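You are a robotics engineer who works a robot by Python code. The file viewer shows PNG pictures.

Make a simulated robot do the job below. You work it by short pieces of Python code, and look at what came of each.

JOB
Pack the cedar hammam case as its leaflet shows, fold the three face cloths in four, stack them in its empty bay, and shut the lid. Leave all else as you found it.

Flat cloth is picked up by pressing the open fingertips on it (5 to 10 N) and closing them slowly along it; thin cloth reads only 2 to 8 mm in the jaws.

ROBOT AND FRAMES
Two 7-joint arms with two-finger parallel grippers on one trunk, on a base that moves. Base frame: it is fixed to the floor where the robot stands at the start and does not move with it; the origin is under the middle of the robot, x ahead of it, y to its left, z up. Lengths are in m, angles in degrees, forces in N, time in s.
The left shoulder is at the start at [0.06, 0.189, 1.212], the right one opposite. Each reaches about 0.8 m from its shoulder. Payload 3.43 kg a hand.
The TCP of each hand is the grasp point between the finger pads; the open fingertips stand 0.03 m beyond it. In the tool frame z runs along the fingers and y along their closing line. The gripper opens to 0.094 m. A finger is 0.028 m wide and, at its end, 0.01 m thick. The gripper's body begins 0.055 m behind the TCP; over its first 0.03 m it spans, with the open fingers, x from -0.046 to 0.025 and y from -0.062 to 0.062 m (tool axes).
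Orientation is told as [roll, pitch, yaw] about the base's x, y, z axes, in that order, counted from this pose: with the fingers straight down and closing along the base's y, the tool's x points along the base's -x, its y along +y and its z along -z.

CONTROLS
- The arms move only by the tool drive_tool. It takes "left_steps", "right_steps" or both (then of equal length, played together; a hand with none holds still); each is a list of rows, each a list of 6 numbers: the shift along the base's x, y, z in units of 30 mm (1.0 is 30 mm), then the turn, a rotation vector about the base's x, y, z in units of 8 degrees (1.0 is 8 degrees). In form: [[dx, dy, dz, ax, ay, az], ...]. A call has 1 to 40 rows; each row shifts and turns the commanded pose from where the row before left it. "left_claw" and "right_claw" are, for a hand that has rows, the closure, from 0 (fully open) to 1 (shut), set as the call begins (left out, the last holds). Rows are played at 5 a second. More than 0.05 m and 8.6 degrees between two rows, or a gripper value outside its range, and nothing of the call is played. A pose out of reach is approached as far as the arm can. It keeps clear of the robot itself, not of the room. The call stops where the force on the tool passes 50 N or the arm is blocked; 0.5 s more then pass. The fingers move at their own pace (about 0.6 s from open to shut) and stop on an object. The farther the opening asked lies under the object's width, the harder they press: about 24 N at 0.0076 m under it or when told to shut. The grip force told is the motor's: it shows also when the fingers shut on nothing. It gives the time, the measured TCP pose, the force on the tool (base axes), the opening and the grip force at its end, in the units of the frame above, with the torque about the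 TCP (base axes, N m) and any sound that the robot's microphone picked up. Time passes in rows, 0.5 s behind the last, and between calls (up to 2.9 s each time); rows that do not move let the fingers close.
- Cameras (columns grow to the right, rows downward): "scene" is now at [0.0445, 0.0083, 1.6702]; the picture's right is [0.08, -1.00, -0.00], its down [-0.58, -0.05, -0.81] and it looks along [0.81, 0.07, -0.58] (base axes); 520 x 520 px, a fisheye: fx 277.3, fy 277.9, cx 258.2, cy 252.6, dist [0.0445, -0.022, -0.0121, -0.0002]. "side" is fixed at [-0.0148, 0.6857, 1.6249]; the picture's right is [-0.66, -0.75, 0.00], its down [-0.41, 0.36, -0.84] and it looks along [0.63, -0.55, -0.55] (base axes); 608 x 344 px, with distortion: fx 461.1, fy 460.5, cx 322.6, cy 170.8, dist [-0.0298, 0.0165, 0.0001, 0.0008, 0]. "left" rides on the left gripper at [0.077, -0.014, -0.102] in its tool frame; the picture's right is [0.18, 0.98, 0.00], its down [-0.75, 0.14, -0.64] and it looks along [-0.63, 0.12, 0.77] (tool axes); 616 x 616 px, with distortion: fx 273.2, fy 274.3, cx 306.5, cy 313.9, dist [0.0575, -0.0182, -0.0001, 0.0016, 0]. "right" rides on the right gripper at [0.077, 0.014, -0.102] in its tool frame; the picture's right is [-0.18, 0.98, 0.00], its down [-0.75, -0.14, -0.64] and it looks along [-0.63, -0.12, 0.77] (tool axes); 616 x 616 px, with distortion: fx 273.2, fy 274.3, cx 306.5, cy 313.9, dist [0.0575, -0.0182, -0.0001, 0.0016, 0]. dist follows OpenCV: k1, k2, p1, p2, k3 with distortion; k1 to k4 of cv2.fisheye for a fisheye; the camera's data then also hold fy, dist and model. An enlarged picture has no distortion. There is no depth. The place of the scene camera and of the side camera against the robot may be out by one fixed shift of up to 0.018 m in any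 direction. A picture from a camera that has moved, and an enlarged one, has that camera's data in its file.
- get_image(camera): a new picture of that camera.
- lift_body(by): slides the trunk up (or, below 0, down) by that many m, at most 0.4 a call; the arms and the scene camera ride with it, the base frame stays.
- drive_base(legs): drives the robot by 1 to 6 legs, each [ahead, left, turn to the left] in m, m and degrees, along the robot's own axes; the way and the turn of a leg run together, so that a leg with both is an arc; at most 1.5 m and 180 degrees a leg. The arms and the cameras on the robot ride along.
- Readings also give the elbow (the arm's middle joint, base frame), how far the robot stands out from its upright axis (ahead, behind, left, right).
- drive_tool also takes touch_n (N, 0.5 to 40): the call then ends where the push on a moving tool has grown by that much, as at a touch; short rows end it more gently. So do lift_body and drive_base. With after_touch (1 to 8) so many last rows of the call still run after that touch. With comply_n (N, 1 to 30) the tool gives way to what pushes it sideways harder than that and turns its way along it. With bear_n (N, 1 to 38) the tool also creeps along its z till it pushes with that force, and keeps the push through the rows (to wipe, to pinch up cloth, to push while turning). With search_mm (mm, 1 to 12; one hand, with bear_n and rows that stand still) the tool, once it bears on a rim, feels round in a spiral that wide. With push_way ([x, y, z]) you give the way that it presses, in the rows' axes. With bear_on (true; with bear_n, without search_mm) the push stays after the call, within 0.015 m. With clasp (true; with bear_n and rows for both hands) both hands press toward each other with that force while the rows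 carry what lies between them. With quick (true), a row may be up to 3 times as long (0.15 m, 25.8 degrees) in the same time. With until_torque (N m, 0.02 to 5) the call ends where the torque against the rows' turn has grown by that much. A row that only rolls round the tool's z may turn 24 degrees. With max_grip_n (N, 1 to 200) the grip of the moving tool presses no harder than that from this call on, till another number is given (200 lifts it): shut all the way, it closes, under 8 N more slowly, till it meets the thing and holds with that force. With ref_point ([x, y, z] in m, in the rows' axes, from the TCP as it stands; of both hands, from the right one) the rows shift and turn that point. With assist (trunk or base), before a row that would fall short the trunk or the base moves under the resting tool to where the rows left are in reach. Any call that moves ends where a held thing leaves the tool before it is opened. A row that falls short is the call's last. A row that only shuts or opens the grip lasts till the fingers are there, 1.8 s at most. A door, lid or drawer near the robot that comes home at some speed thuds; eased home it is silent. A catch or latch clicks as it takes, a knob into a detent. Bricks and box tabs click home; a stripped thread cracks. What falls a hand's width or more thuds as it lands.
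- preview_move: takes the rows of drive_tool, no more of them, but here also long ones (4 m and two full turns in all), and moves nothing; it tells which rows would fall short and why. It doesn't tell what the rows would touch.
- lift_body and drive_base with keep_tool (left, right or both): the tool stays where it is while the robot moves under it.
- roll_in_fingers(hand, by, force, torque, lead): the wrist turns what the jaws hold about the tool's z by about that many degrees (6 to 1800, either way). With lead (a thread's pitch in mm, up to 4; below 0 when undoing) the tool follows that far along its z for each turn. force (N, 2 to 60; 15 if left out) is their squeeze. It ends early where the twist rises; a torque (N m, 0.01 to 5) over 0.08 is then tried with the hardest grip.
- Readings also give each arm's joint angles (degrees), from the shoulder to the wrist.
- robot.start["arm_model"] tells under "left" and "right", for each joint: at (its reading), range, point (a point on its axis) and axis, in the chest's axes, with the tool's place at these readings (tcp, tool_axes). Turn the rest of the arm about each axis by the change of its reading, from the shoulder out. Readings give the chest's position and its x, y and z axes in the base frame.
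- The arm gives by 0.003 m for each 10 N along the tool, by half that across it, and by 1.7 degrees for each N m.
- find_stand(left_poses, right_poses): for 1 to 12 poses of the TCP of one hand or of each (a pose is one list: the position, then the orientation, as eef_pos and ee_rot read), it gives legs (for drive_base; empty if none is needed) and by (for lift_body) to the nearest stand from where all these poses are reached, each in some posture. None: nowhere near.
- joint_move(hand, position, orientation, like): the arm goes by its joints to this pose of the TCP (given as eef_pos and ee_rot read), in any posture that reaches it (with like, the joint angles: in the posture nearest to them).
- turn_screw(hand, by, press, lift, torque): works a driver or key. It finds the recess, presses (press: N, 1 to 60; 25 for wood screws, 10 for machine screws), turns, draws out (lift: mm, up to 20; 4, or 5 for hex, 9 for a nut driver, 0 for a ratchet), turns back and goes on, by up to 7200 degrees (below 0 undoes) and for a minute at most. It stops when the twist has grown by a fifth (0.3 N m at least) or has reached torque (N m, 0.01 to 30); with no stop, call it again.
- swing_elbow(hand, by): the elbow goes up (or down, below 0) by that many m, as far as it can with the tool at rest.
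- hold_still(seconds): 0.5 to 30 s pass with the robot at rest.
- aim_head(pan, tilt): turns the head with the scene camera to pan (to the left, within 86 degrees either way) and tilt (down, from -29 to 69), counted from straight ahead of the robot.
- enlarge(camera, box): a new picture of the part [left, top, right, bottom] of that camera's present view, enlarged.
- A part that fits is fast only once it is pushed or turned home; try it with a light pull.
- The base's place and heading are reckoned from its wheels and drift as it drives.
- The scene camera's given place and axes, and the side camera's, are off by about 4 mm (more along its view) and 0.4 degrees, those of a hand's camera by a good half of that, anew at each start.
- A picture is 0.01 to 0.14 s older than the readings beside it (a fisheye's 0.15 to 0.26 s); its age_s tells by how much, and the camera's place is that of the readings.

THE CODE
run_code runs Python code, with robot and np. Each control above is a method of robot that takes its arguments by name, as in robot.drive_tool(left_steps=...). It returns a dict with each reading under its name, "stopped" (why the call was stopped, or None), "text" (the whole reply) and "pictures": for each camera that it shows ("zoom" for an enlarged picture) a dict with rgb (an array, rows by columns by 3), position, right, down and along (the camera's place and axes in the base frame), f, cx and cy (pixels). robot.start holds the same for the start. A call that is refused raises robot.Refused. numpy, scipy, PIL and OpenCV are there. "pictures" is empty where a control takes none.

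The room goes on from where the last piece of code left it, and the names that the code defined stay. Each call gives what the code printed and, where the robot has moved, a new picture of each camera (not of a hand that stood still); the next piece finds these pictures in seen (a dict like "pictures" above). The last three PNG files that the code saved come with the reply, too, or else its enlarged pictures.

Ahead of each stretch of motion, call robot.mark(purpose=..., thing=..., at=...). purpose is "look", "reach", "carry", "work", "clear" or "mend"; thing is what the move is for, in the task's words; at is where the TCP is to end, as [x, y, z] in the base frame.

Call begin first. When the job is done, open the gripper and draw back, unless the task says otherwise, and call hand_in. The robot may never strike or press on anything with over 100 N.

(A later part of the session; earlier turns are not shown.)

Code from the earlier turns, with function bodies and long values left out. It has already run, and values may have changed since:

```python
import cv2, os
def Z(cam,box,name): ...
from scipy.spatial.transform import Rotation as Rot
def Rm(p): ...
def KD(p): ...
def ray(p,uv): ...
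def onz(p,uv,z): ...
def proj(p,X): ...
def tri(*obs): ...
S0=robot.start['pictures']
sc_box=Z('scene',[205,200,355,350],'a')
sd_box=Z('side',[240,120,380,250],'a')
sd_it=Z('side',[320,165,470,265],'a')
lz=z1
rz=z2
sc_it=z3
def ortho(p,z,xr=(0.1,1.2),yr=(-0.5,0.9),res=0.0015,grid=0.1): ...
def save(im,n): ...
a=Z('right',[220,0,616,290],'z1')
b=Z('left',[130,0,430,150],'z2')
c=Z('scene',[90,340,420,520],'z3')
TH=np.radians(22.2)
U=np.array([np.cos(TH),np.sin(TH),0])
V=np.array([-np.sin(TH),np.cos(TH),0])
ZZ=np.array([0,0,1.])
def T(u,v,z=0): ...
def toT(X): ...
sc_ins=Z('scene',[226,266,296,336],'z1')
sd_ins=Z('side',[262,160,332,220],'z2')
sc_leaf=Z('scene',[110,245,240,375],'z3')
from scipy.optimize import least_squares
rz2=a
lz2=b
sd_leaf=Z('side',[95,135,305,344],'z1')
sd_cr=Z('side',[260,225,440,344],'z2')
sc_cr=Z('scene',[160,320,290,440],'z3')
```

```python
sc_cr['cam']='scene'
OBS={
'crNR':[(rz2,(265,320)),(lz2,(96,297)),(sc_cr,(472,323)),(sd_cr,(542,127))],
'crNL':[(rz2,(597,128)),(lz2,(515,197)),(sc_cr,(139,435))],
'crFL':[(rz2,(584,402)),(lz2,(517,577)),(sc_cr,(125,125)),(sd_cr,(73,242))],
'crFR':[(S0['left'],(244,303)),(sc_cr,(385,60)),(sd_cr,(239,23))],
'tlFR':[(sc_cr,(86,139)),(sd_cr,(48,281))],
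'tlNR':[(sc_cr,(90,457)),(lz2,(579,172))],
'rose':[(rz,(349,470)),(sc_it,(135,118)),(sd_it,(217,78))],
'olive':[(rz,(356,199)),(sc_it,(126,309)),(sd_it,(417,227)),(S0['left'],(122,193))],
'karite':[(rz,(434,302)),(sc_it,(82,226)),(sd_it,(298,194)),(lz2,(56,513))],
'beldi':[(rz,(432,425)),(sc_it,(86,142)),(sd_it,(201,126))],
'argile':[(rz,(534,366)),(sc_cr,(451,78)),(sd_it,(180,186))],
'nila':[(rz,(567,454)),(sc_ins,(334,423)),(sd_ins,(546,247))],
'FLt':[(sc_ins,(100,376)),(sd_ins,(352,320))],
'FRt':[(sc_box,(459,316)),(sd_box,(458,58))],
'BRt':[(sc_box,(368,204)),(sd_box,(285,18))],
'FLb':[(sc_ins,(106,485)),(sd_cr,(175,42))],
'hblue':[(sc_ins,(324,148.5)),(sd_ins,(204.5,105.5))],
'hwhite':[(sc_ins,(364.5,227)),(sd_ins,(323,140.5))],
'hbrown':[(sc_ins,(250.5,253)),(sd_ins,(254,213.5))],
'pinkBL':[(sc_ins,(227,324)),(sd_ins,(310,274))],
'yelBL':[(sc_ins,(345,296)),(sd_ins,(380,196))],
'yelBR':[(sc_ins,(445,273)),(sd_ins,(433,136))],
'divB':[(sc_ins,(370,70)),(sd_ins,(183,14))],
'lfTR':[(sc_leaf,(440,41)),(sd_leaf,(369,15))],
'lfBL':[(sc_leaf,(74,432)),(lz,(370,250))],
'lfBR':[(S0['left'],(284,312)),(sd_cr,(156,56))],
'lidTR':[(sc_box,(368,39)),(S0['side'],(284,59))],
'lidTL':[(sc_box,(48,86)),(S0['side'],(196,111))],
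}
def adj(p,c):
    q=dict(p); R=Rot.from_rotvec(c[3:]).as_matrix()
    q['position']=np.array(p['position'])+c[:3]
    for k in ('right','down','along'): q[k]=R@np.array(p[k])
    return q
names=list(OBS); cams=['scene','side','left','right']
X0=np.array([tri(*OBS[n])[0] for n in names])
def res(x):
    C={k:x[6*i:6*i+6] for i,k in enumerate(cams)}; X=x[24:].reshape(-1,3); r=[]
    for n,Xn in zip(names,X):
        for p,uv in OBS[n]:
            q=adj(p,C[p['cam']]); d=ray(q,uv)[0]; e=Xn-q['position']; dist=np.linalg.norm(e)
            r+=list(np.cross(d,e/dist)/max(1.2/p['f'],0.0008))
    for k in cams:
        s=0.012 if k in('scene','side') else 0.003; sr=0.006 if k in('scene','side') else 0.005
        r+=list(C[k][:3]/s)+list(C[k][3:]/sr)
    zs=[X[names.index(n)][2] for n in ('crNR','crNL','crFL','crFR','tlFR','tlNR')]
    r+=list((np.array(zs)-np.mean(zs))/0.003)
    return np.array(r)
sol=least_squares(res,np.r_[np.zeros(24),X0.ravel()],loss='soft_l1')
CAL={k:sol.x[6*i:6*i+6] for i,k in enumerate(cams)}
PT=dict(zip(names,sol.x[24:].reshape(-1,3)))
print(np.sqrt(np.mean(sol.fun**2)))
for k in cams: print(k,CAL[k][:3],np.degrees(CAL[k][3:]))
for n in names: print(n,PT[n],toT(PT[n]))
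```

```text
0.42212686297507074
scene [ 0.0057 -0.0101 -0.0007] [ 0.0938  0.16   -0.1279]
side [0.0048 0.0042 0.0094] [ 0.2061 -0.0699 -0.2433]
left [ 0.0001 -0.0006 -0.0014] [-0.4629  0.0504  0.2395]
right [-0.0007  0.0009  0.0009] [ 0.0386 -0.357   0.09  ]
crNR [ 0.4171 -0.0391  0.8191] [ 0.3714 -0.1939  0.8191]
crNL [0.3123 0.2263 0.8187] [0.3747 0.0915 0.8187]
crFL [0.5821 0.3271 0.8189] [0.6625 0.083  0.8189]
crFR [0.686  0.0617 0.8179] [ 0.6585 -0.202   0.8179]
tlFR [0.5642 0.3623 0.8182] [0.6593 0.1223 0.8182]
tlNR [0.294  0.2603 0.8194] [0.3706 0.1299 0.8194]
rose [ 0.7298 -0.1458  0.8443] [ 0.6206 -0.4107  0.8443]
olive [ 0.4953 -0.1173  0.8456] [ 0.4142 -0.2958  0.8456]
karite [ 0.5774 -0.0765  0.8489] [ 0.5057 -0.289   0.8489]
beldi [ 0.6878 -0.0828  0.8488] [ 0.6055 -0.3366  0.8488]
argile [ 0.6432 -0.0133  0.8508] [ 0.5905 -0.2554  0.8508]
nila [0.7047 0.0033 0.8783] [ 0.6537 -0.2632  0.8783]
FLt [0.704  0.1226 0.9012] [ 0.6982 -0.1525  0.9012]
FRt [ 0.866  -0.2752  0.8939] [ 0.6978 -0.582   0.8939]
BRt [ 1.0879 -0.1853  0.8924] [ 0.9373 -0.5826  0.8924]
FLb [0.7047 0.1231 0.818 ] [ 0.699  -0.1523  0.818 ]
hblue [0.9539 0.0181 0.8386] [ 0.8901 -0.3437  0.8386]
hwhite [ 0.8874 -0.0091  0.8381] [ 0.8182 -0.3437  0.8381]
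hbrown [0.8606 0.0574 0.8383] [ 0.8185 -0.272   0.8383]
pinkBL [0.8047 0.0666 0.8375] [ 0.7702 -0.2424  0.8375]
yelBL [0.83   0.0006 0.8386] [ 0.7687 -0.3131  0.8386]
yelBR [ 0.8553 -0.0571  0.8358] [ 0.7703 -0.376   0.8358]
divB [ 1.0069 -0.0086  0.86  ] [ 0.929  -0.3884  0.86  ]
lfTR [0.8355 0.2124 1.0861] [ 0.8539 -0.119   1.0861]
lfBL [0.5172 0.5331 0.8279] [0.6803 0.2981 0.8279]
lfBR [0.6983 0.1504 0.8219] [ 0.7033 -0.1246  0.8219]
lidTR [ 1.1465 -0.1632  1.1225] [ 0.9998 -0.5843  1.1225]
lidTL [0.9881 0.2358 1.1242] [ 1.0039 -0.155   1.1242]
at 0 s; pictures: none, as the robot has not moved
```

```python
AM=robot.start['arm_model']
R0=np.diag([-1.,1,-1])
def rpy2R(r): return Rot.from_euler('xyz',r,degrees=True).as_matrix()@R0
def R2rpy(R): return Rot.from_matrix(R@R0.T).as_euler('xyz',degrees=True)
def fk(hand,q,full=False):
    m=AM[hand]; R=np.eye(3); t=np.zeros(3); pts=[]
    for i in range(7):
        p=np.array(m['point'][i]); a=np.array(m['axis'][i]); a=a/np.linalg.norm(a)
        pts.append(R@p+t)
        Ri=Rot.from_rotvec(a*np.radians(q[i]-m['at'][i])).as_matrix()
        t=R@(p-Ri@p)+t; R=R@Ri
    P=R@np.array(m['tcp'])+t; A=R@np.array(m['tool_axes']).T
    return (P,A,np.array(pts)) if full else (P,A)
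print(fk('left',AM['left']['at']), rpy2R([0.2,-0.2,-0.3]))
def ik(hand,P,R,q0=None):
    m=AM[hand]; lo,hi=np.array(m['range']).T; lo=lo+1.5;hi=hi-1.5
    q0=np.clip(np.array(m['at'] if q0 is None else q0,float),lo+.01,hi-.01)
    def f(q):
        p,A=fk(hand,q); return np.r_[(p-P)*1000,np.degrees(Rot.from_matrix(A@R.T).as_rotvec())*3,(q-q0)*0.003]
    s=least_squares(f,q0,bounds=(lo,hi),max_nfev=60); return s.x,np.linalg.norm(s.fun[:6])
def Rt(yaw=0,tilt=0,tdir=None):
    # tool in table frame: yaw of the closing line, fingers leaning by tilt toward direction tdir (deg from +u)
    if tdir is None: tdir=yaw
    ax=np.array([np.sin(np.radians(tdir)),-np.cos(np.radians(tdir)),0])
    return Rot.from_rotvec(ax*np.radians(tilt)).as_matrix()@Rot.from_euler('z',yaw,degrees=True).as_matrix()@R0
def reach(hand,st,P,R,q0=None):
    # st=(u,v,chest z), heading along u
    q,e=ik(hand,np.array(P)-np.array(st),R,q0); return np.round(q),round(e,1)
print(toT(onz(lz,[(474,242),(441,312)],0.817)),toT(onz(lz,[(515,268),(476,344)],0.878)))
print(onz(S0['scene'],(258,469),1.25))
for cz in (1.15,1.21,1.27):
  for st in [(0.2,-0.15,cz),(0.24,-0.15,cz)]:
    print(st)
    for nm,h,P,R in [('orb','left',(0.78,0.40,0.87),Rt(30,35)),('redh','left',(0.89,-0.272,0.88),Rt(-20,35)),('orh','left',(0.89,-0.2,0.88),Rt(-10,35)),('blh','right',(0.89,-0.344,0.88),Rt(0,25)),('beldi','right',(0.818,-0.2,0.865),Rt(0,15))]:
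        print('  ',nm,*reach(h,st,P,R))
```

```text
(array([ 0.3874,  0.1465, -0.0322]), array([[-1.    ,  0.0051,  0.0058],
       [ 0.0051,  1.    ,  0.0042],
       [-0.0057,  0.0042, -1.    ]])) [[-1.      0.0052  0.0035]
 [ 0.0052  1.      0.0035]
 [-0.0035  0.0035 -1.    ]]
[[0.7068 0.4036 0.817 ]
 [0.7898 0.3991 0.817 ]] [[0.6926 0.3931 0.878 ]
 [0.7779 0.3905 0.878 ]]
[0.1225 0.015  1.25  ]
(0.2, -0.15, 1.15)
   orb [ 36.  64.  17.  55.  21.   9. -25.] 0.0
   redh [-27. 100. -12.  20.  -7.  38.  12.] 1.2
   orh [-23.  79.   1.  45. -20.  22.  30.] 0.0
   blh [ 1. 72.  1. 56.  1. 26. -1.] 0.0
   beldi [-15.  67.   4.  63.  -8.  31.  21.] 0.0
(0.24, -0.15, 1.15)
   orb [ 39.  71.  -8.  84. -75.  -5.  68.] 0.0
   redh [-29.  76.   3.  49. -17.  18.  24.] 0.0
   orh [-25.  63.  20.  51. -34.  15.  46.] 0.0
   blh [ 1. 62.  8. 69.  1. 16. -1.] 0.0
   beldi [-17.  59.  10.  74. -11.  23.  26.] 0.0
(0.2, -0.15, 1.21)
   orb [  36.   86.  -10.   66. -139.   -5.  134.] 0.0
   redh [-27. 106. -12.  20.  -8.  30.  13.] 11.9
   orh [-23.  92.  -3.  36. -20.  22.  30.] 0.0
   blh [ 1. 82. -0. 50.  1. 23. -1.] 0.0
   beldi [-15.  77.   3.  57.  -8.  28.  22.] 0.0
(0.24, -0.15, 1.21)
   orb [ 39.  78.  -4.  75. -50.  -6.  42.] 0.0
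   redh [-29.  87.   0.  41. -18.  17.  25.] 0.0
   orh [ -25.   85.   -9.   63.  128.  -11. -116.] 0.0
   blh [ 1. 71.  9. 63.  1. 13. -2.] 0.0
   beldi [-17.  67.  11.  69. -13.  19.  28.] 0.0
(0.2, -0.15, 1.27)
   orb [  36.   97.  -10.   54. -144.   -6.  140.] 0.0
   redh [-27. 112. -12.  20. -10.  21.  15.] 28.4
   orh [-23. 112. -12.  20. -16.  26.  25.] 6.9
   blh [ 1. 96. -4. 38.  1. 25. -1.] 0.0
   beldi [-15.  89.   1.  49.  -8.  28.  22.] 0.0
(0.24, -0.15, 1.27)
   orb [ 39.  88.  -3.  65. -46.  -7.  38.] 0.0
   redh [-29. 112. -12.  20. -12.  26.  19.] 0.6
   orh [ -25.   96.   -9.   52.  130.  -11. -119.] 0.0
   blh [ 1. 82.  5. 57.  1. 11. -2.] 0.0
   beldi [-17.  78.   9.  61. -14.  18.  30.] 0.0
at 0 s; pictures: none, as the robot has not moved
```

```python
_=Z('scene',[80,170,230,270],'z1')
_=Z('side',[340,20,560,190],'z2')
_=Z('right',[280,280,370,350],'z3')
```

```text
at 0 s; pictures: z1.png, z2.png, z3.png
```

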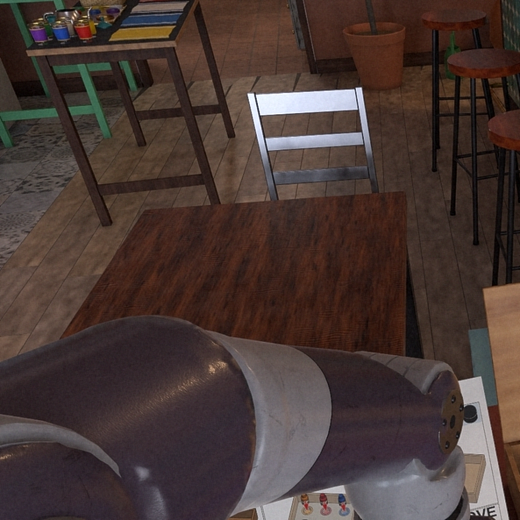

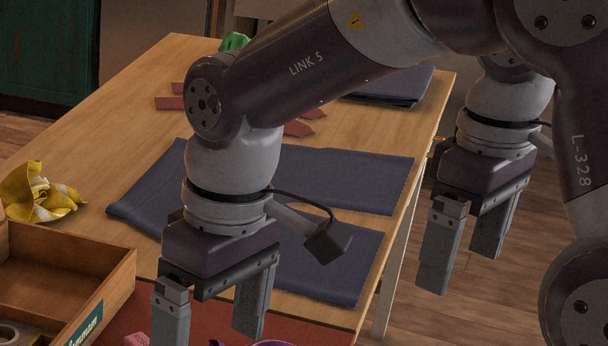

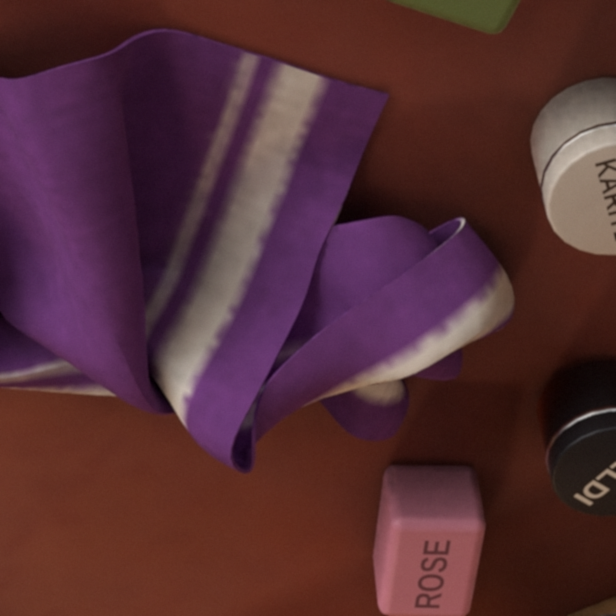

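```python
print('blue thing',onz(c,[(67,420),(0,425)],0.0),onz(c,[(67,420),(0,425)],0.45))
# sizes
q=adj(sc_ins,CAL['scene'])
def wid(p,uv1,uv2,z): A=onz(p,[uv1,uv2],z); return np.linalg.norm(A[0]-A[1])
print('bottle',wid(q,(307,470),(359,470),0.85),'cap',wid(q,(316,424),(352,424),0.878))
print('hole b',wid(q,(301,150),(348,147),0.838),'ring',wid(q,(291,150),(357,147),0.838))
print('hole jar',wid(q,(214,255),(287,251),0.838),'ring',wid(q,(204,255),(298,251),0.838))
print('pocket',wid(q,(237,328),(326,308),0.838),'frame',wid(q,(227,324),(332,302),0.838))
q2=adj(sc_cr,CAL['scene']); print('jar',wid(q2,(431,79),(471,77),0.85))
q3=adj(rz,CAL['right']); print('jar',wid(q3,(401,302),(467,302),0.849))
print(toT(onz(q,[(102,197),(215,172),(324,148.5),(132.5,280),(250.5,253),(364.5,227)],0.838)))
ql=adj(lz,CAL['left'])
print(toT(onz(ql,[(515,268),(476,344)],0.878)))
for cz in (1.16,1.21):
  for h,P,Rr in [('left',(0.785,0.395,0.87),Rt(2,32)),('right',(0.70,0.40,0.87),Rt(38,32))]:
    Rz=Rot.from_euler('z',-7,degrees=True).as_matrix()
    print(cz,h,*ik(h,Rz@(np.array(P)-[0.115,0.18,cz]),Rz@Rr))
```

```text
blue thing [[-0.0397  1.6102  0.    ]
 [-0.106   2.1208  0.    ]] [[-0.017   1.1786  0.45  ]
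 [-0.0655  1.5516  0.45  ]]
bottle 0.02688457579530921 cap 0.018410331935754982
hole b 0.029739847765337526 ring 0.041635558569558556
hole jar 0.04322654756881527 ring 0.05559698316682001
pocket 0.05307565112081092 frame 0.06244022124946534
jar 0.042702992722776174
jar 0.0417400673577774
[[ 0.8911 -0.2003  0.838 ]
 [ 0.8911 -0.2724  0.838 ]
 [ 0.8906 -0.3439  0.838 ]
 [ 0.819  -0.2001  0.838 ]
 [ 0.8187 -0.2721  0.838 ]
 [ 0.8182 -0.3437  0.838 ]]
[[0.6845 0.3858 0.878 ]
 [0.7682 0.3833 0.878 ]]
1.16 left [-5.203  71.1224  5.9918 58.7335 -0.475  12.1983  0.6415] 0.00030391731704218706
1.16 right [-31.5872  74.2017   2.7661  56.8403  -1.1704  14.233    1.6445] 0.0004373372130499102
1.21 left [-5.2033 79.8278  4.5681 53.0976 -0.5489 10.5526  0.7171] 0.00038310109339450866
1.21 right [-31.5894  82.1986   3.3656  49.3027  -1.268   13.1744   1.7466] 0.0005767038035710461
at 0 s; pictures: none, as the robot has not moved
```

```python
ST=dict(robot.start)
def upd(r):
    for k,v in r.items():
        if k not in('pictures',): ST[k]=v
    return r
def show(r,hands=('left','right')):
    s='t=%.1f stop=%s'%(r['clock'],r['stopped'])
    for h in hands:
        if h+'_eef_pos' in r: s+='\n %s T%s rot%s F%s w=%.4f g=%.1f q%s'%(h,toT(r[h+'_eef_pos']),r[h+'_ee_rot'],r[h+'_force'],r[h+'_grip_width'],r[h+'_gripper_force'],r[h+'_joint angles'])
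    s+='\n base %s chest %s'%(r.get('robot x, y, heading'),r.get('chest position'))
    print(s)
    for l in r['text'].split('\n'):
        if any(w in l.lower() for w in('sound','short','heard','thud','click','slip','left the','touch','mean')): print('  !',l)
def legs_to(u,v,hd):
    x,y,h=ST['robot x, y, heading']; d=T(u,v)[:2]-[x,y]; a=np.radians(hd)
    return [[0,0,hd-h],[d[0]*np.cos(a)+d[1]*np.sin(a),-d[0]*np.sin(a)+d[1]*np.cos(a),0]]
robot.mark(purpose='reach',thing='red and orange bottles',at=list(T(0.69,0.39,0.87)))
r=upd(robot.aim_head(pan=0,tilt=52))
L=legs_to(0.115,0.18,29.2); print(L)
r=upd(robot.drive_base(legs=[[float(x) for x in l] for l in L])); print(r['text'])
```

```text
[[0, 0, 29.4], [np.float64(0.13470578603083838), np.float64(0.16690020872031583), 0]]
clock: 4.9
left_eef_pos: [0.3162, 0.5273, 1.1782]
left_ee_rot: [0.2, -0.2, 27.7]
left_force: [0.1, 0.1, -0.7]
left_torque: [-0.02, 0.01, 0.01]
left_grip_width: 0.0938
left_gripper_force: 0.1
left_joint angles: [-7.5, 6.0, 8.8, 111.0, -0.3, 54.0, 7.4]
left_elbow: [0.091, 0.442, 1.514]
right_eef_pos: [0.3919, 0.2275, 1.1774]
right_ee_rot: [-0.1, 0.4, 27.6]
right_force: [0.0, -0.1, 0.1]
right_torque: [0.02, -0.01, -0.01]
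right_grip_width: 0.0938
right_gripper_force: 0.0
right_joint angles: [-7.8, -6.4, 9.6, 125.7, 0.0, 51.5, 8.3]
right_elbow: [0.2039, 0.0918, 1.526]
trunk travel left (down, up): [-0.784, 0.206]
robot x, y, heading: [0.0406, 0.214, 28.0]
stands out: [0.43, 0.26, 0.26, 0.26]
chest position: [0.0422, 0.2156, 1.2113]
chest axes: [[0.8828, 0.4697, -0.0008], [-0.4697, 0.8828, -0.0001], [0.0007, 0.0005, 1.0]]
head pan, tilt: [0.1, 52.0]
at 5 s; pictures: scene, right, left, side
```

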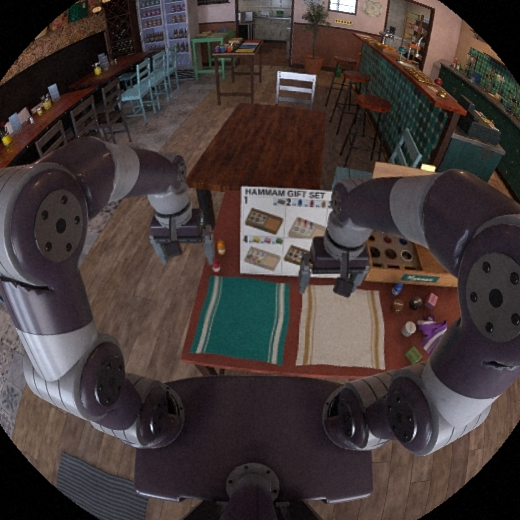

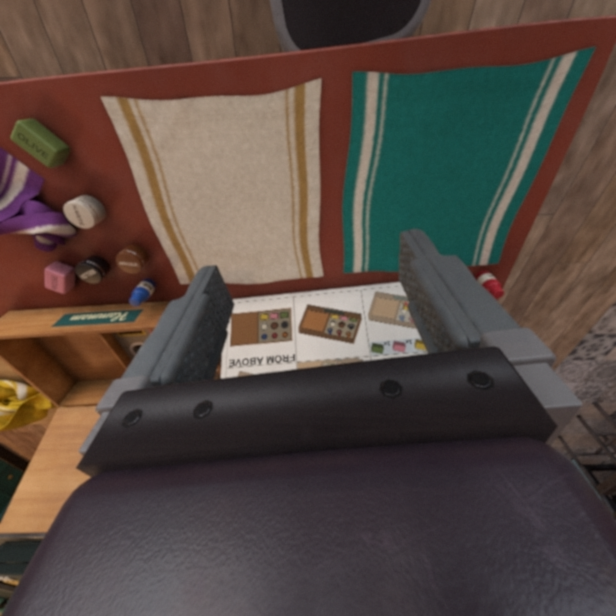

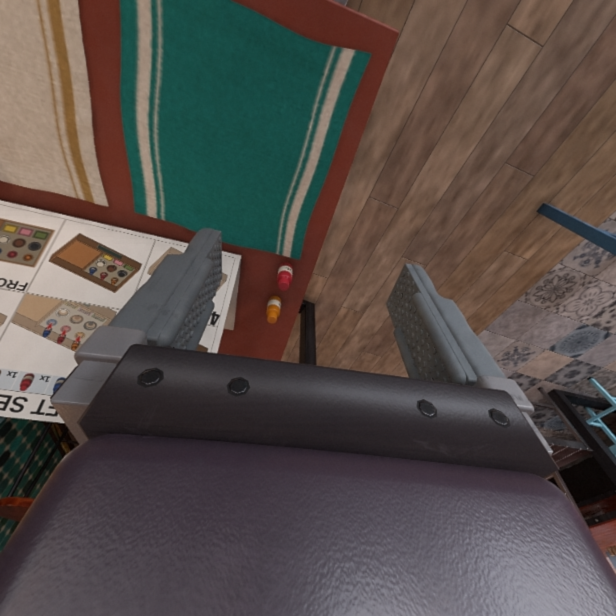

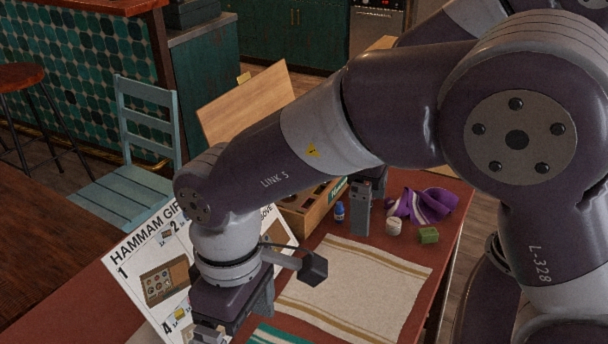

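```python
def camcal(cam):
    # express the start calibration in the camera's own axes
    R=Rm(S0[cam]); return R@CAL[cam][:3], R@CAL[cam][3:]
CC={k:camcal(k) for k in cams}
def cal(p,cam):
    R=Rm(p) if cam!='side' else Rm(S0['side'])
    if cam=='scene':
        Rz=Rot.from_euler('z',ST['robot x, y, heading'][2],degrees=True).as_matrix(); sh=Rz@CAL['scene'][:3]
    else: sh=R.T@CC[cam][0]
    q=adj(p,np.r_[sh,R.T@CC[cam][1]]); q['cam']=cam; return q
def ZC(cam,box,name): return cal(Z(cam,box,name),cam)
p1=ZC('scene',[190,225,260,295],'z1')
p2=ZC('left',[220,230,330,340],'z2')
p3=ZC('right',[440,230,540,330],'z3')
for p,p0 in ((p1,seen['scene']),(p2,seen['left'])): print(Rm(p)-Rm(p0))
```

```text
[[-0.0024 -0.0013 -0.0011]
 [-0.0028  0.0017  0.0021]
 [-0.0015 -0.0016 -0.0016]]
[[-0.0033 -0.0026 -0.0078]
 [-0.0039  0.0074 -0.0018]
 [ 0.0006 -0.0037 -0.0015]]
at 5 s; pictures: z1.png, z2.png, z3.png
```

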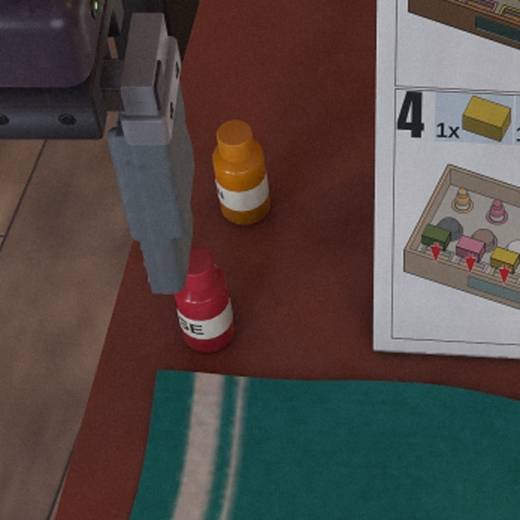

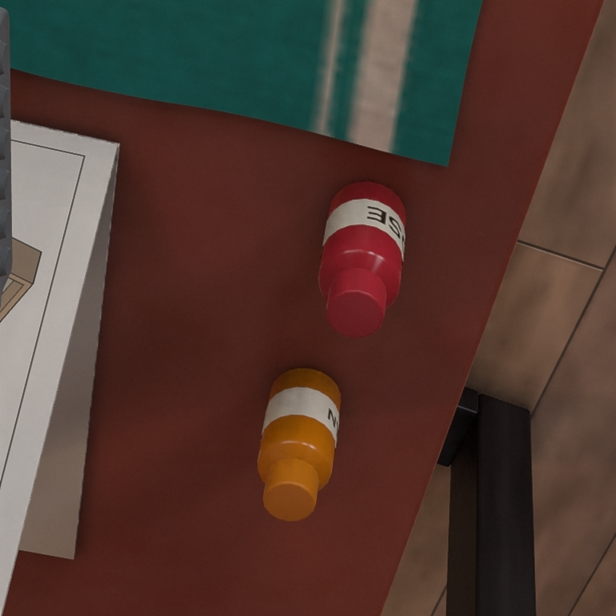

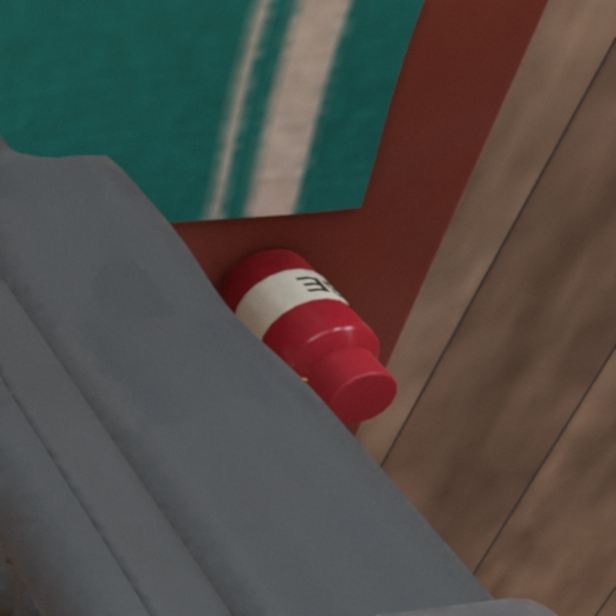

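```python
red,e=tri((p2,(355,313)),(p3,(364,396)),(p1,(196,255))); print(toT(red),e)
org,e=tri((p2,(289,501)),(p1,(234,133))); print(toT(org),e)
tc,e=tri((p2,(449,167)),(p3,(362,208)),(p1,(157,369))); print(toT(tc),e)
lb,e=tri((p2,(120,143)),(p1,(373,351))); print(toT(lb),e)
print(toT(onz(p2,[(355,313),(289,501)],0.878)))
RT=Rot.from_euler('z',TH).as_matrix()
def RW(yaw=0,tilt=0,tdir=None): return RT@Rt(yaw,tilt,tdir)
def pose(h): return np.array(ST[h+'_eef_pos'],float), rpy2R(ST[h+'_ee_rot'])
from scipy.spatial.transform import Slerp
from scipy.interpolate import PchipInterpolator
def path(h,wps,step=0.035,astep=7.0,n=None,ease=True,start=None):
    # smooth path from the present pose through the waypoints [(P,R or None)], as poses per row
    P0,Rr0=pose(h) if start is None else start
    Ps=[P0];Rs=[Rr0]
    for P,Rr in wps: Ps.append(np.array(P,float)); Rs.append(Rs[-1] if Rr is None else Rr)
    Ps=np.array(Ps); Rq=Rot.from_matrix(np.array(Rs))
    seg=[max(np.linalg.norm(Ps[i+1]-Ps[i])/step,np.degrees((Rq[i+1]*Rq[i].inv()).magnitude())/astep,1e-3) for i in range(len(Ps)-1)]
    s=np.r_[0,np.cumsum(seg)]
    fp=PchipInterpolator(s,Ps) if len(s)>2 else (lambda t: Ps[0]+np.outer(np.array(t)/s[-1],Ps[1]-Ps[0]))
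    fr=Slerp(s,Rq)
    N=n or int(np.ceil(s[-1]))+(1 if ease else 0)
    while True:
        w=np.ones(N)
        if ease and N>=4: w[0]=0.55; w[-1]=0.4; w[-2]=0.8
        t=np.clip(np.r_[0,np.cumsum(w)]/w.sum()*s[-1],0,s[-1])
        PP=fp(t); RR=fr(t)
        d=np.diff(PP,axis=0); a=np.degrees((RR[1:]*RR[:-1].inv()).as_rotvec())
        if n or (np.linalg.norm(d,axis=1).max()<0.049 and np.linalg.norm(a,axis=1).max()<8.45): break
        N+=1
    return np.c_[d/0.03,a/8].tolist()
def go(left=None,right=None,lc=None,rc=None,step=0.035,astep=7.0,ease=True,tail=0,pv=False,**kw):
    W={k:v for k,v in (('left',left),('right',right)) if v is not None}
    N=max(len(path(h,w,step,astep,ease=ease)) for h,w in W.items())
    A={h+'_steps':path(h,w,step,astep,n=N,ease=ease)+[[0]*6]*tail for h,w in W.items()}
    if pv:
        r=robot.preview_move(**A); print(N,r['text']); return r
    if lc is not None: A['left_claw']=lc
    if rc is not None: A['right_claw']=rc
    r=upd(robot.drive_tool(**A,**kw)); show(r,list(W)); return r
def claw(w): return float(np.clip(1-w/0.094,0,1))
ZT=0.816
Rr_=RW(38,30); Rl_=RW(2,30)
def tcp_for(G,R,d=0.018): return np.array(G)-d*R[:,2]
Gr=np.r_[red[:2],ZT+0.040]; Gl=np.r_[org[:2],ZT+0.040]
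preR=tcp_for(Gr,Rr_)-0.06*Rr_[:,2]+[0,0,0.01]
print(toT(preR))
go(right=[(T(0.56,0.20,1.06),RW(25,20)),(preR,Rr_),(tcp_for(Gr,Rr_),Rr_)],pv=True)
go(left=[(tcp_for(Gl,Rl_),Rl_)],pv=True)
print(toT(pose('left')[0]),toT(pose('right')[0]))
```

```text
[0.6916 0.3807 0.8808] [2.8, 2.3, 5.1]
[0.7863 0.3792 0.8657] [1.7, 1.7]
[0.6655 0.4026 0.82  ] [2.0, 1.1, 3.0]
[0.6885 0.2958 0.8194] [2.0, 2.0]
[[0.6901 0.3815 0.878 ]
 [0.7732 0.3777 0.878 ]]
[0.6609 0.3567 0.9335]
16 every row is in reach
13 every row is in reach
[0.492  0.3687 1.1782] [0.4488 0.0626 1.1774]
at 5 s; pictures: scene, side
```

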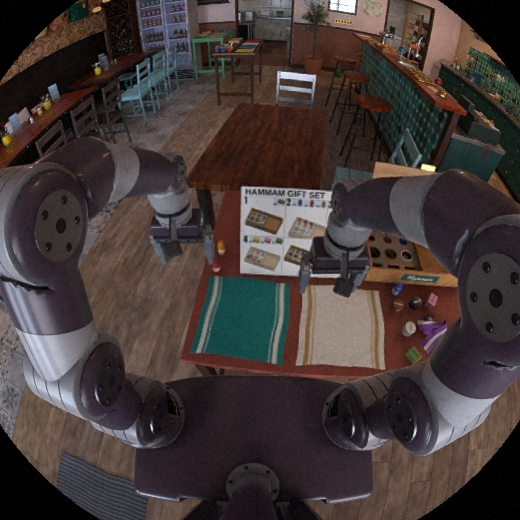

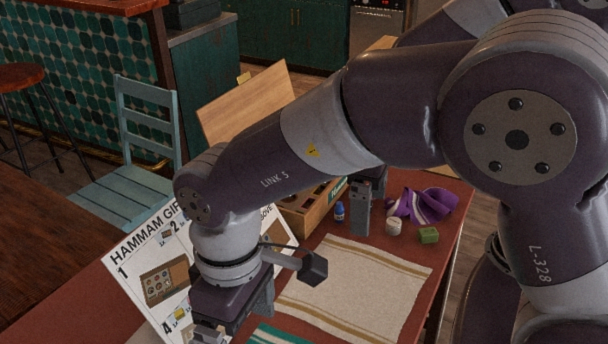

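```python
Rl_=RW(-3,30)
org=T(0.776,0.378,0.878); Gl=np.r_[org[:2],ZT+0.040]
preL=tcp_for(Gl,Rl_)-0.035*Rl_[:,2]+[0,0,0.025]
robot.mark(purpose='reach',thing='orange bottle',at=list(tcp_for(Gl,Rl_)))
r=go(left=[(T(0.67,0.385,1.05),RW(0,22)),(preL,Rl_)],lc=claw(0.06))
p2=ZC('left',[206,150,406,350],'z2')
```

```text
t=8.4 stop=None
 left T[0.7489 0.3787 0.928 ] rot[0.2, -29.7, 19.1] F[-0.5, 0.3, 0.2] w=0.0598 g=0.1 q[-5.1, 57.5, 18.0, 67.9, 14.4, 7.1, -17.7]
 base [0.0406, 0.214, 28.0] chest [0.043, 0.2155, 1.2113]
at 8 s; pictures: scene, left, side, z2.png
```

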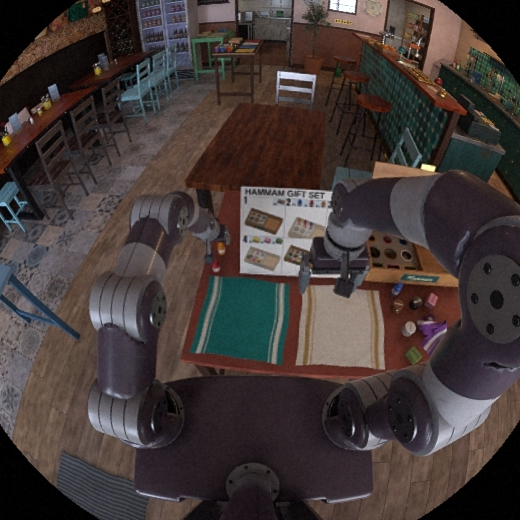

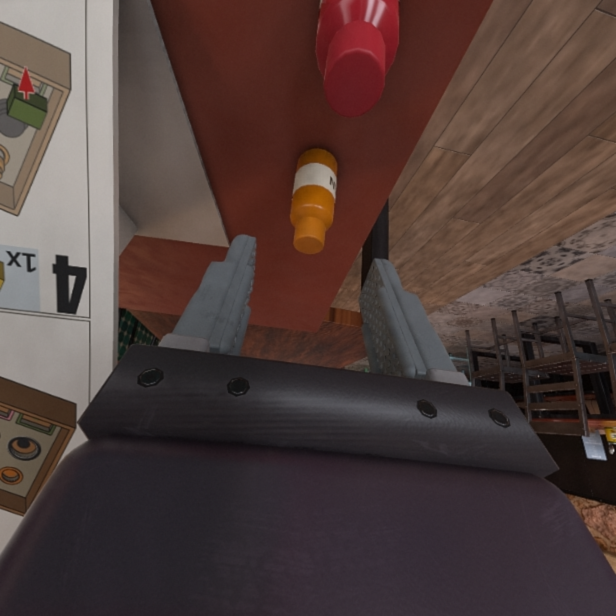

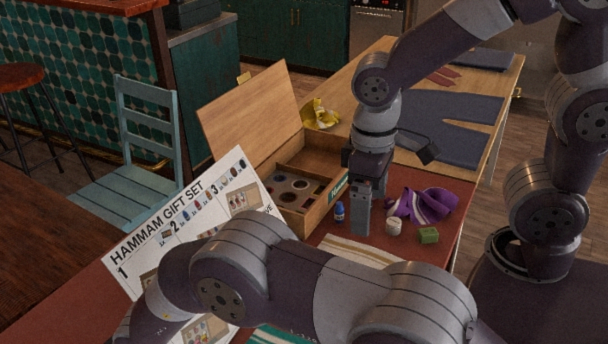

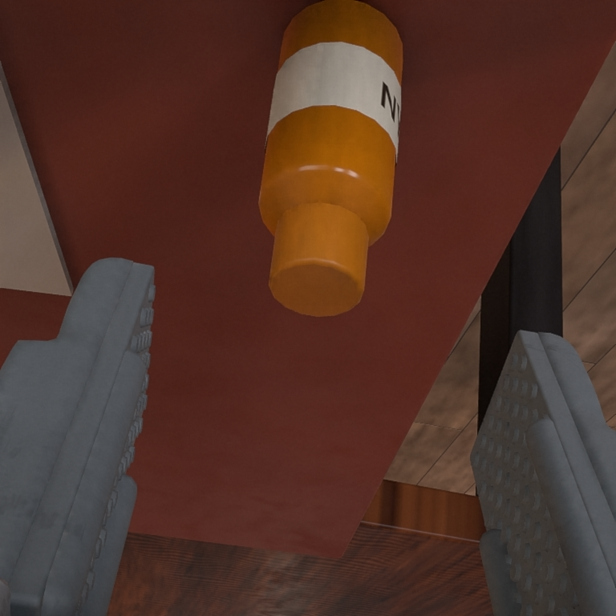

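```python
def draw(p,polys,name=None,col=(0,255,0),im=None):
    im=np.ascontiguousarray(p['rgb'].copy()) if im is None else im
    for Q in polys:
        uv=proj(p,Q); cv2.polylines(im,[np.round(uv*16).astype(np.int32)],False,col,1,cv2.LINE_AA,4)
    if name: save(im,name)
    return im
def circ(C,r,ax=ZZ):
    ax=np.array(ax,float); a=np.cross(ax,[1,0,0.]); a/=np.linalg.norm(a); b=np.cross(ax,a); t=np.linspace(0,2*np.pi,49)[:,None]
    return np.array(C)+r*(np.cos(t)*a+np.sin(t)*b)
def pads(h):
    P,R=pose(h); w=ST[h+'_grip_width']/2; o=[]
    for s in (1,-1): o.append(P+np.array([[.014,s*w,-.02],[.014,s*w,.03],[-.014,s*w,.03],[-.014,s*w,-.02]])@R.T)
    return o
def bottle(B,ax=ZZ): B=np.array(B); return [circ(B,.0133,ax),circ(B+.044*ax,.0133,ax),circ(B+.062*ax,.009,ax)]
for z in (0.874,0.878,0.882): print(toT(onz(p2,(316,287),z)))
print(toT(onz(p2,(342,-1),0.816)),toT(onz(p2,(342,-1),0.813)))
print(wid(p2,(269,283),(363,291),0.878))
pl=cal(seen['left'],'left')
print(toT(onz(pl,(353,80),0.878)))
org=onz(p2,(316,287),0.878)
draw(p2,pads('left')+bottle(np.r_[org[:2],ZT]),'z1');
```

```text
[0.7793 0.3766 0.874 ]
[0.7736 0.3763 0.878 ]
[0.7679 0.376  0.882 ]
[0.7601 0.3742 0.816 ] [0.7625 0.3743 0.813 ]
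0.018718023202491257
[0.6865 0.38   0.878 ]
at 8 s; pictures: z1.png
```

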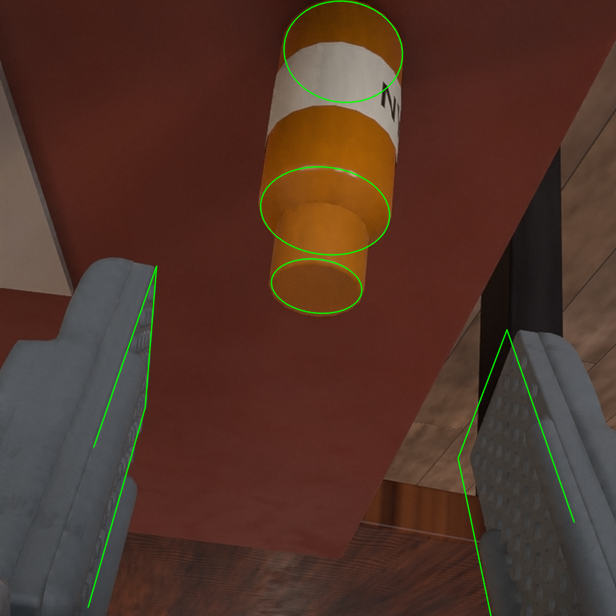

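```python
def grip(h,c,n=None,rows=1):
    A={h+'_steps':[[0]*6]*rows,h+'_claw':c}
    if n: A['max_grip_n']=n
    r=upd(robot.drive_tool(**A)); show(r,[h]); return r
Gl=np.r_[org[:2],ZT+0.040]-0.0008*Rl_[:,1]
r=go(left=[(tcp_for(Gl,Rl_),Rl_)],step=0.02)
r=grip('left',1.0,15)
p2=ZC('left',[206,150,406,350],'z2')
draw(p2,pads('left')+bottle(np.r_[org[:2],ZT]),'z2');
```

```text
t=9.7 stop=None
 left T[0.7642 0.3759 0.8708] rot[-0.3, -30.4, 19.2] F[-0.4, 0.2, 0.4] w=0.0598 g=0.1 q[-5.2, 68.9, 17.4, 56.8, 17.7, 6.8, -20.6]
 base [0.0406, 0.214, 28.0] chest [0.0432, 0.2157, 1.2113]
t=11.2 stop=None
 left T[0.7651 0.3758 0.8717] rot[-0.2, -30.2, 19.3] F[-0.7, 0.4, 0.6] w=0.0248 g=13.8 q[-5.3, 69.3, 16.4, 57.2, 16.1, 7.2, -19.0]
 base [0.0406, 0.214, 28.0] chest [0.0433, 0.2157, 1.2113]
  ! left_mean force: [-0.51, 0.3, 0.51]
  ! right_mean force: [-0.3, -0.01, -0.08]
at 11 s; pictures: scene, left, side, z2.png
```

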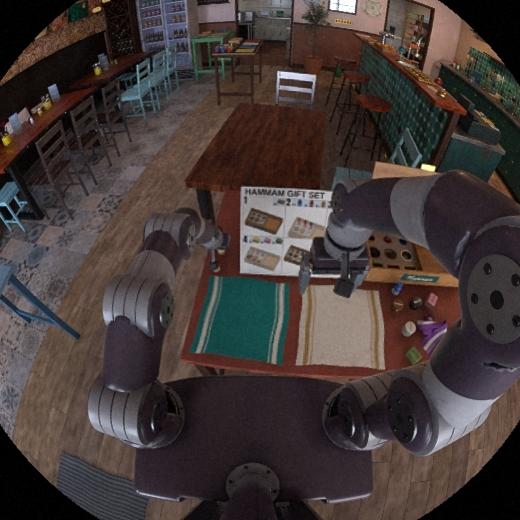

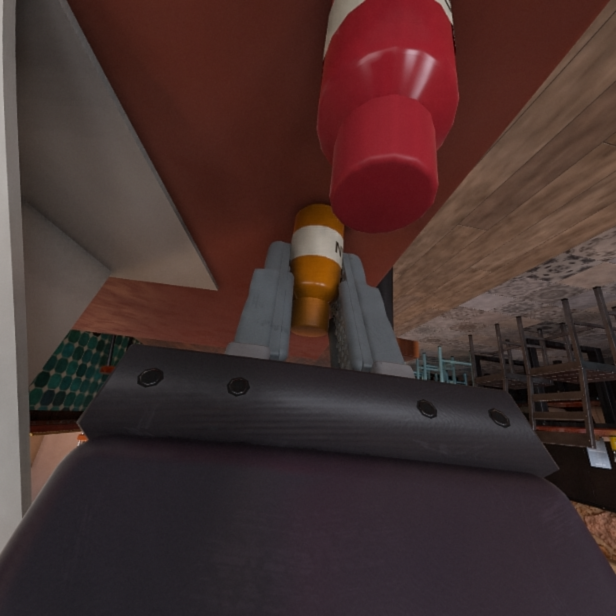

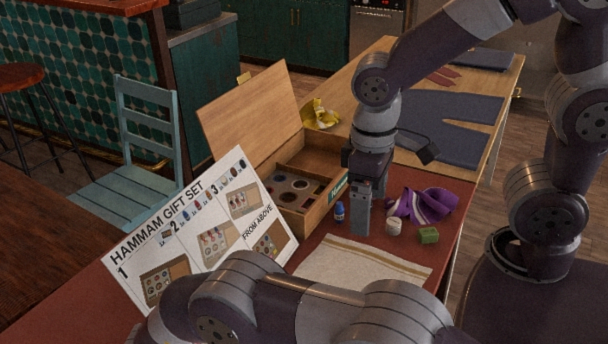

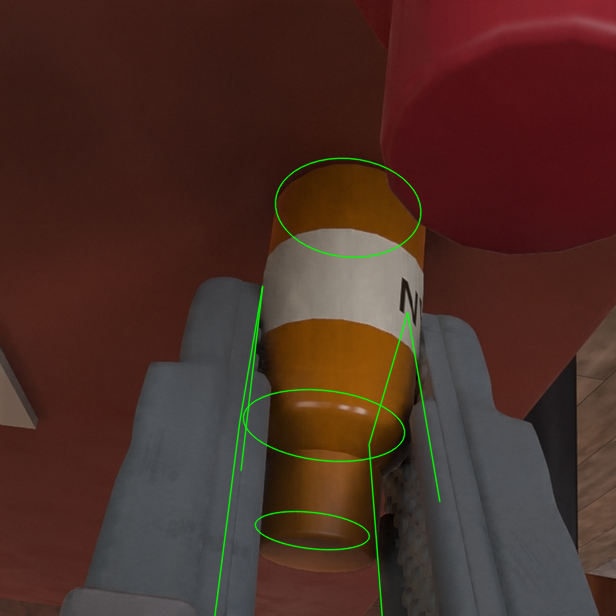

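```python
HOLD={}
def take(h,B,Rw=np.eye(3)):
    P,R=pose(h); HOLD[h]=(R.T@(np.array(B)-P),R.T@Rw)
def held(h):
    P,R=pose(h); b,A=HOLD[h]; return P+R@b,R@A
take('left',np.r_[org[:2],ZT]+0.0008*Rl_[:,1])
red=T(0.689,0.381,0.878); Gr=np.r_[red[:2],ZT+0.040]
preR=tcp_for(Gr,Rr_)-0.035*Rr_[:,2]+[0,0,0.025]
robot.mark(purpose='reach',thing='red bottle',at=list(tcp_for(Gr,Rr_)))
PL=pose('left')[0]
r=go(left=[(PL+[0,0,0.07],None),(T(0.70,0.46,1.03),None),(T(0.60,0.55,1.09),RW(5,30))],right=[(T(0.56,0.20,1.06),RW(25,20)),(preR,Rr_)],rc=claw(0.06))
p3=ZC('right',[206,130,406,330],'z2')
draw(p3,pads('right')+bottle(np.r_[red[:2],ZT]),'z2');
```

```text
t=15.1 stop=None
 left T[0.5995 0.5505 1.0889] rot[-0.2, -29.9, 27.3] F[-0.6, -0.1, 0.2] w=0.0248 g=13.8 q[20.1, 9.7, 38.4, 90.5, 39.0, 16.6, -56.1]
 right T[0.6668 0.3643 0.9269] rot[0.0, -29.7, 60.1] F[-0.3, -0.5, 0.0] w=0.0598 g=0.0 q[-31.9, 60.0, 13.4, 70.2, 0.6, 6.6, -0.7]
 base [0.0406, 0.214, 28.0] chest [0.0425, 0.2172, 1.2112]
at 15 s; pictures: scene, right, left, side, z2.png
```

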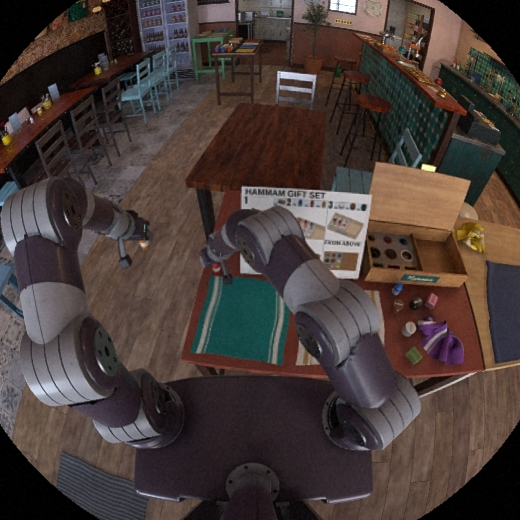

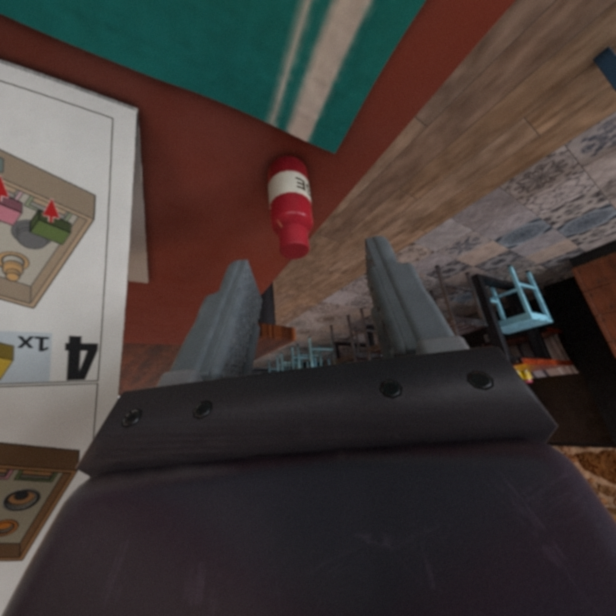

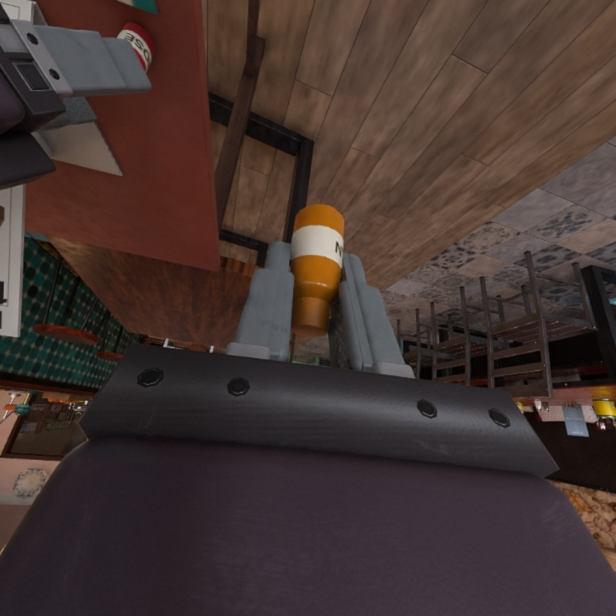

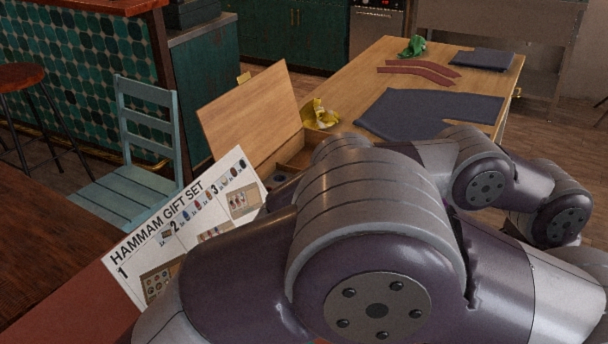

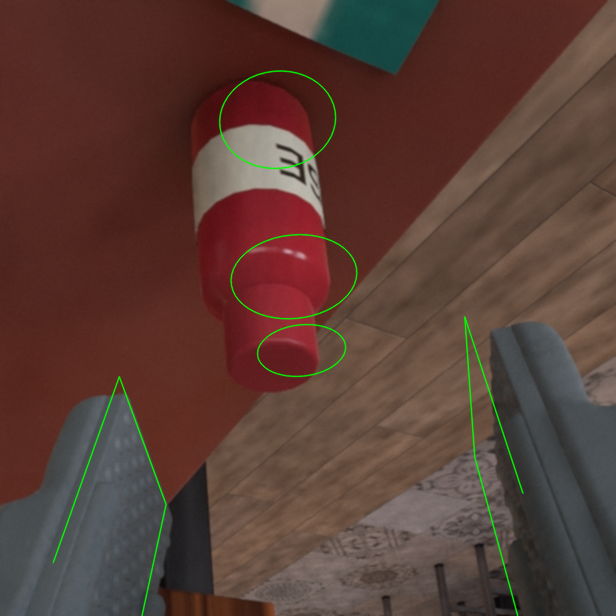

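```python
# shift each hand camera so that its pads fall where they are seen
CC['right']=(CC['right'][0]+np.array([-0.0014,-0.0026,0]),CC['right'][1])
CC['left']=(CC['left'][0]+np.array([-0.0010,-0.0002,0]),CC['left'][1])
p3=ZC('right',[206,130,406,330],'z2')
for z in (0.876,0.878,0.880): print(toT(onz(p3,(272,366),z)))
red=onz(p3,(272,366),0.878)
draw(p3,pads('right')+bottle(np.r_[red[:2],ZT]),'z2');
print(toT(onz(p3,(396,74),0.818)))
```

```text
[0.6949 0.3759 0.876 ]
[0.6923 0.3744 0.878 ]
[0.6896 0.3729 0.88  ]
[0.664  0.3949 0.818 ]
at 15 s; pictures: z2.png
```

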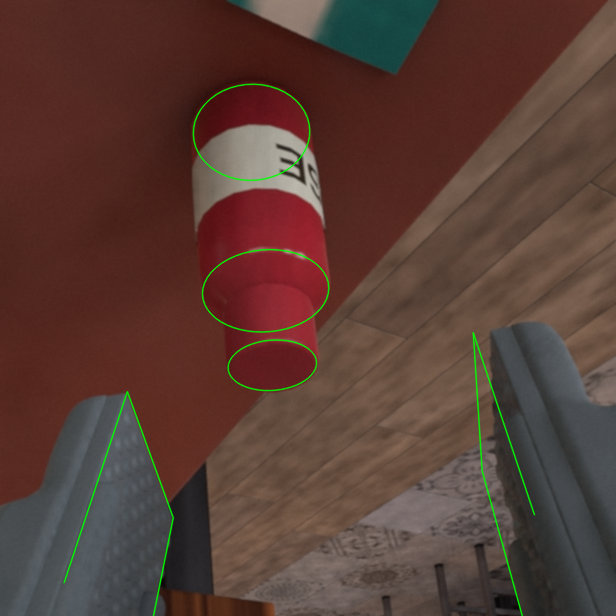

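```python
Gr=np.r_[red[:2],ZT+0.040]
r=go(right=[(tcp_for(Gr,Rr_),Rr_)],step=0.02)
r=grip('right',1.0,15)
take('right',np.r_[red[:2],ZT])
p3=ZC('right',[206,150,406,350],'z2')
draw(p3,pads('right')+bottle(held('right')[0]),'z2');
```

```text
t=16.4 stop=None
 right T[0.685  0.369  0.8721] rot[0.2, -30.2, 60.0] F[-0.3, -0.1, 0.2] w=0.0598 g=0.0 q[-31.0, 71.9, 11.6, 59.1, 5.3, 7.1, -6.1]
 base [0.0406, 0.214, 28.0] chest [0.0426, 0.2173, 1.2112]
t=18.1 stop=None
 right T[0.6853 0.3688 0.872 ] rot[-0.2, -30.1, 60.1] F[-0.4, 0.0, 0.1] w=0.0248 g=13.7 q[-31.1, 72.1, 11.2, 59.2, 2.7, 7.3, -3.5]
 base [0.0406, 0.214, 28.0] chest [0.0426, 0.2173, 1.2112]
  ! left_mean force: [-0.66, -0.14, 0.27]
  ! right_mean force: [-0.2, -0.26, -0.04]
at 18 s; pictures: scene, right, side, z2.png
```

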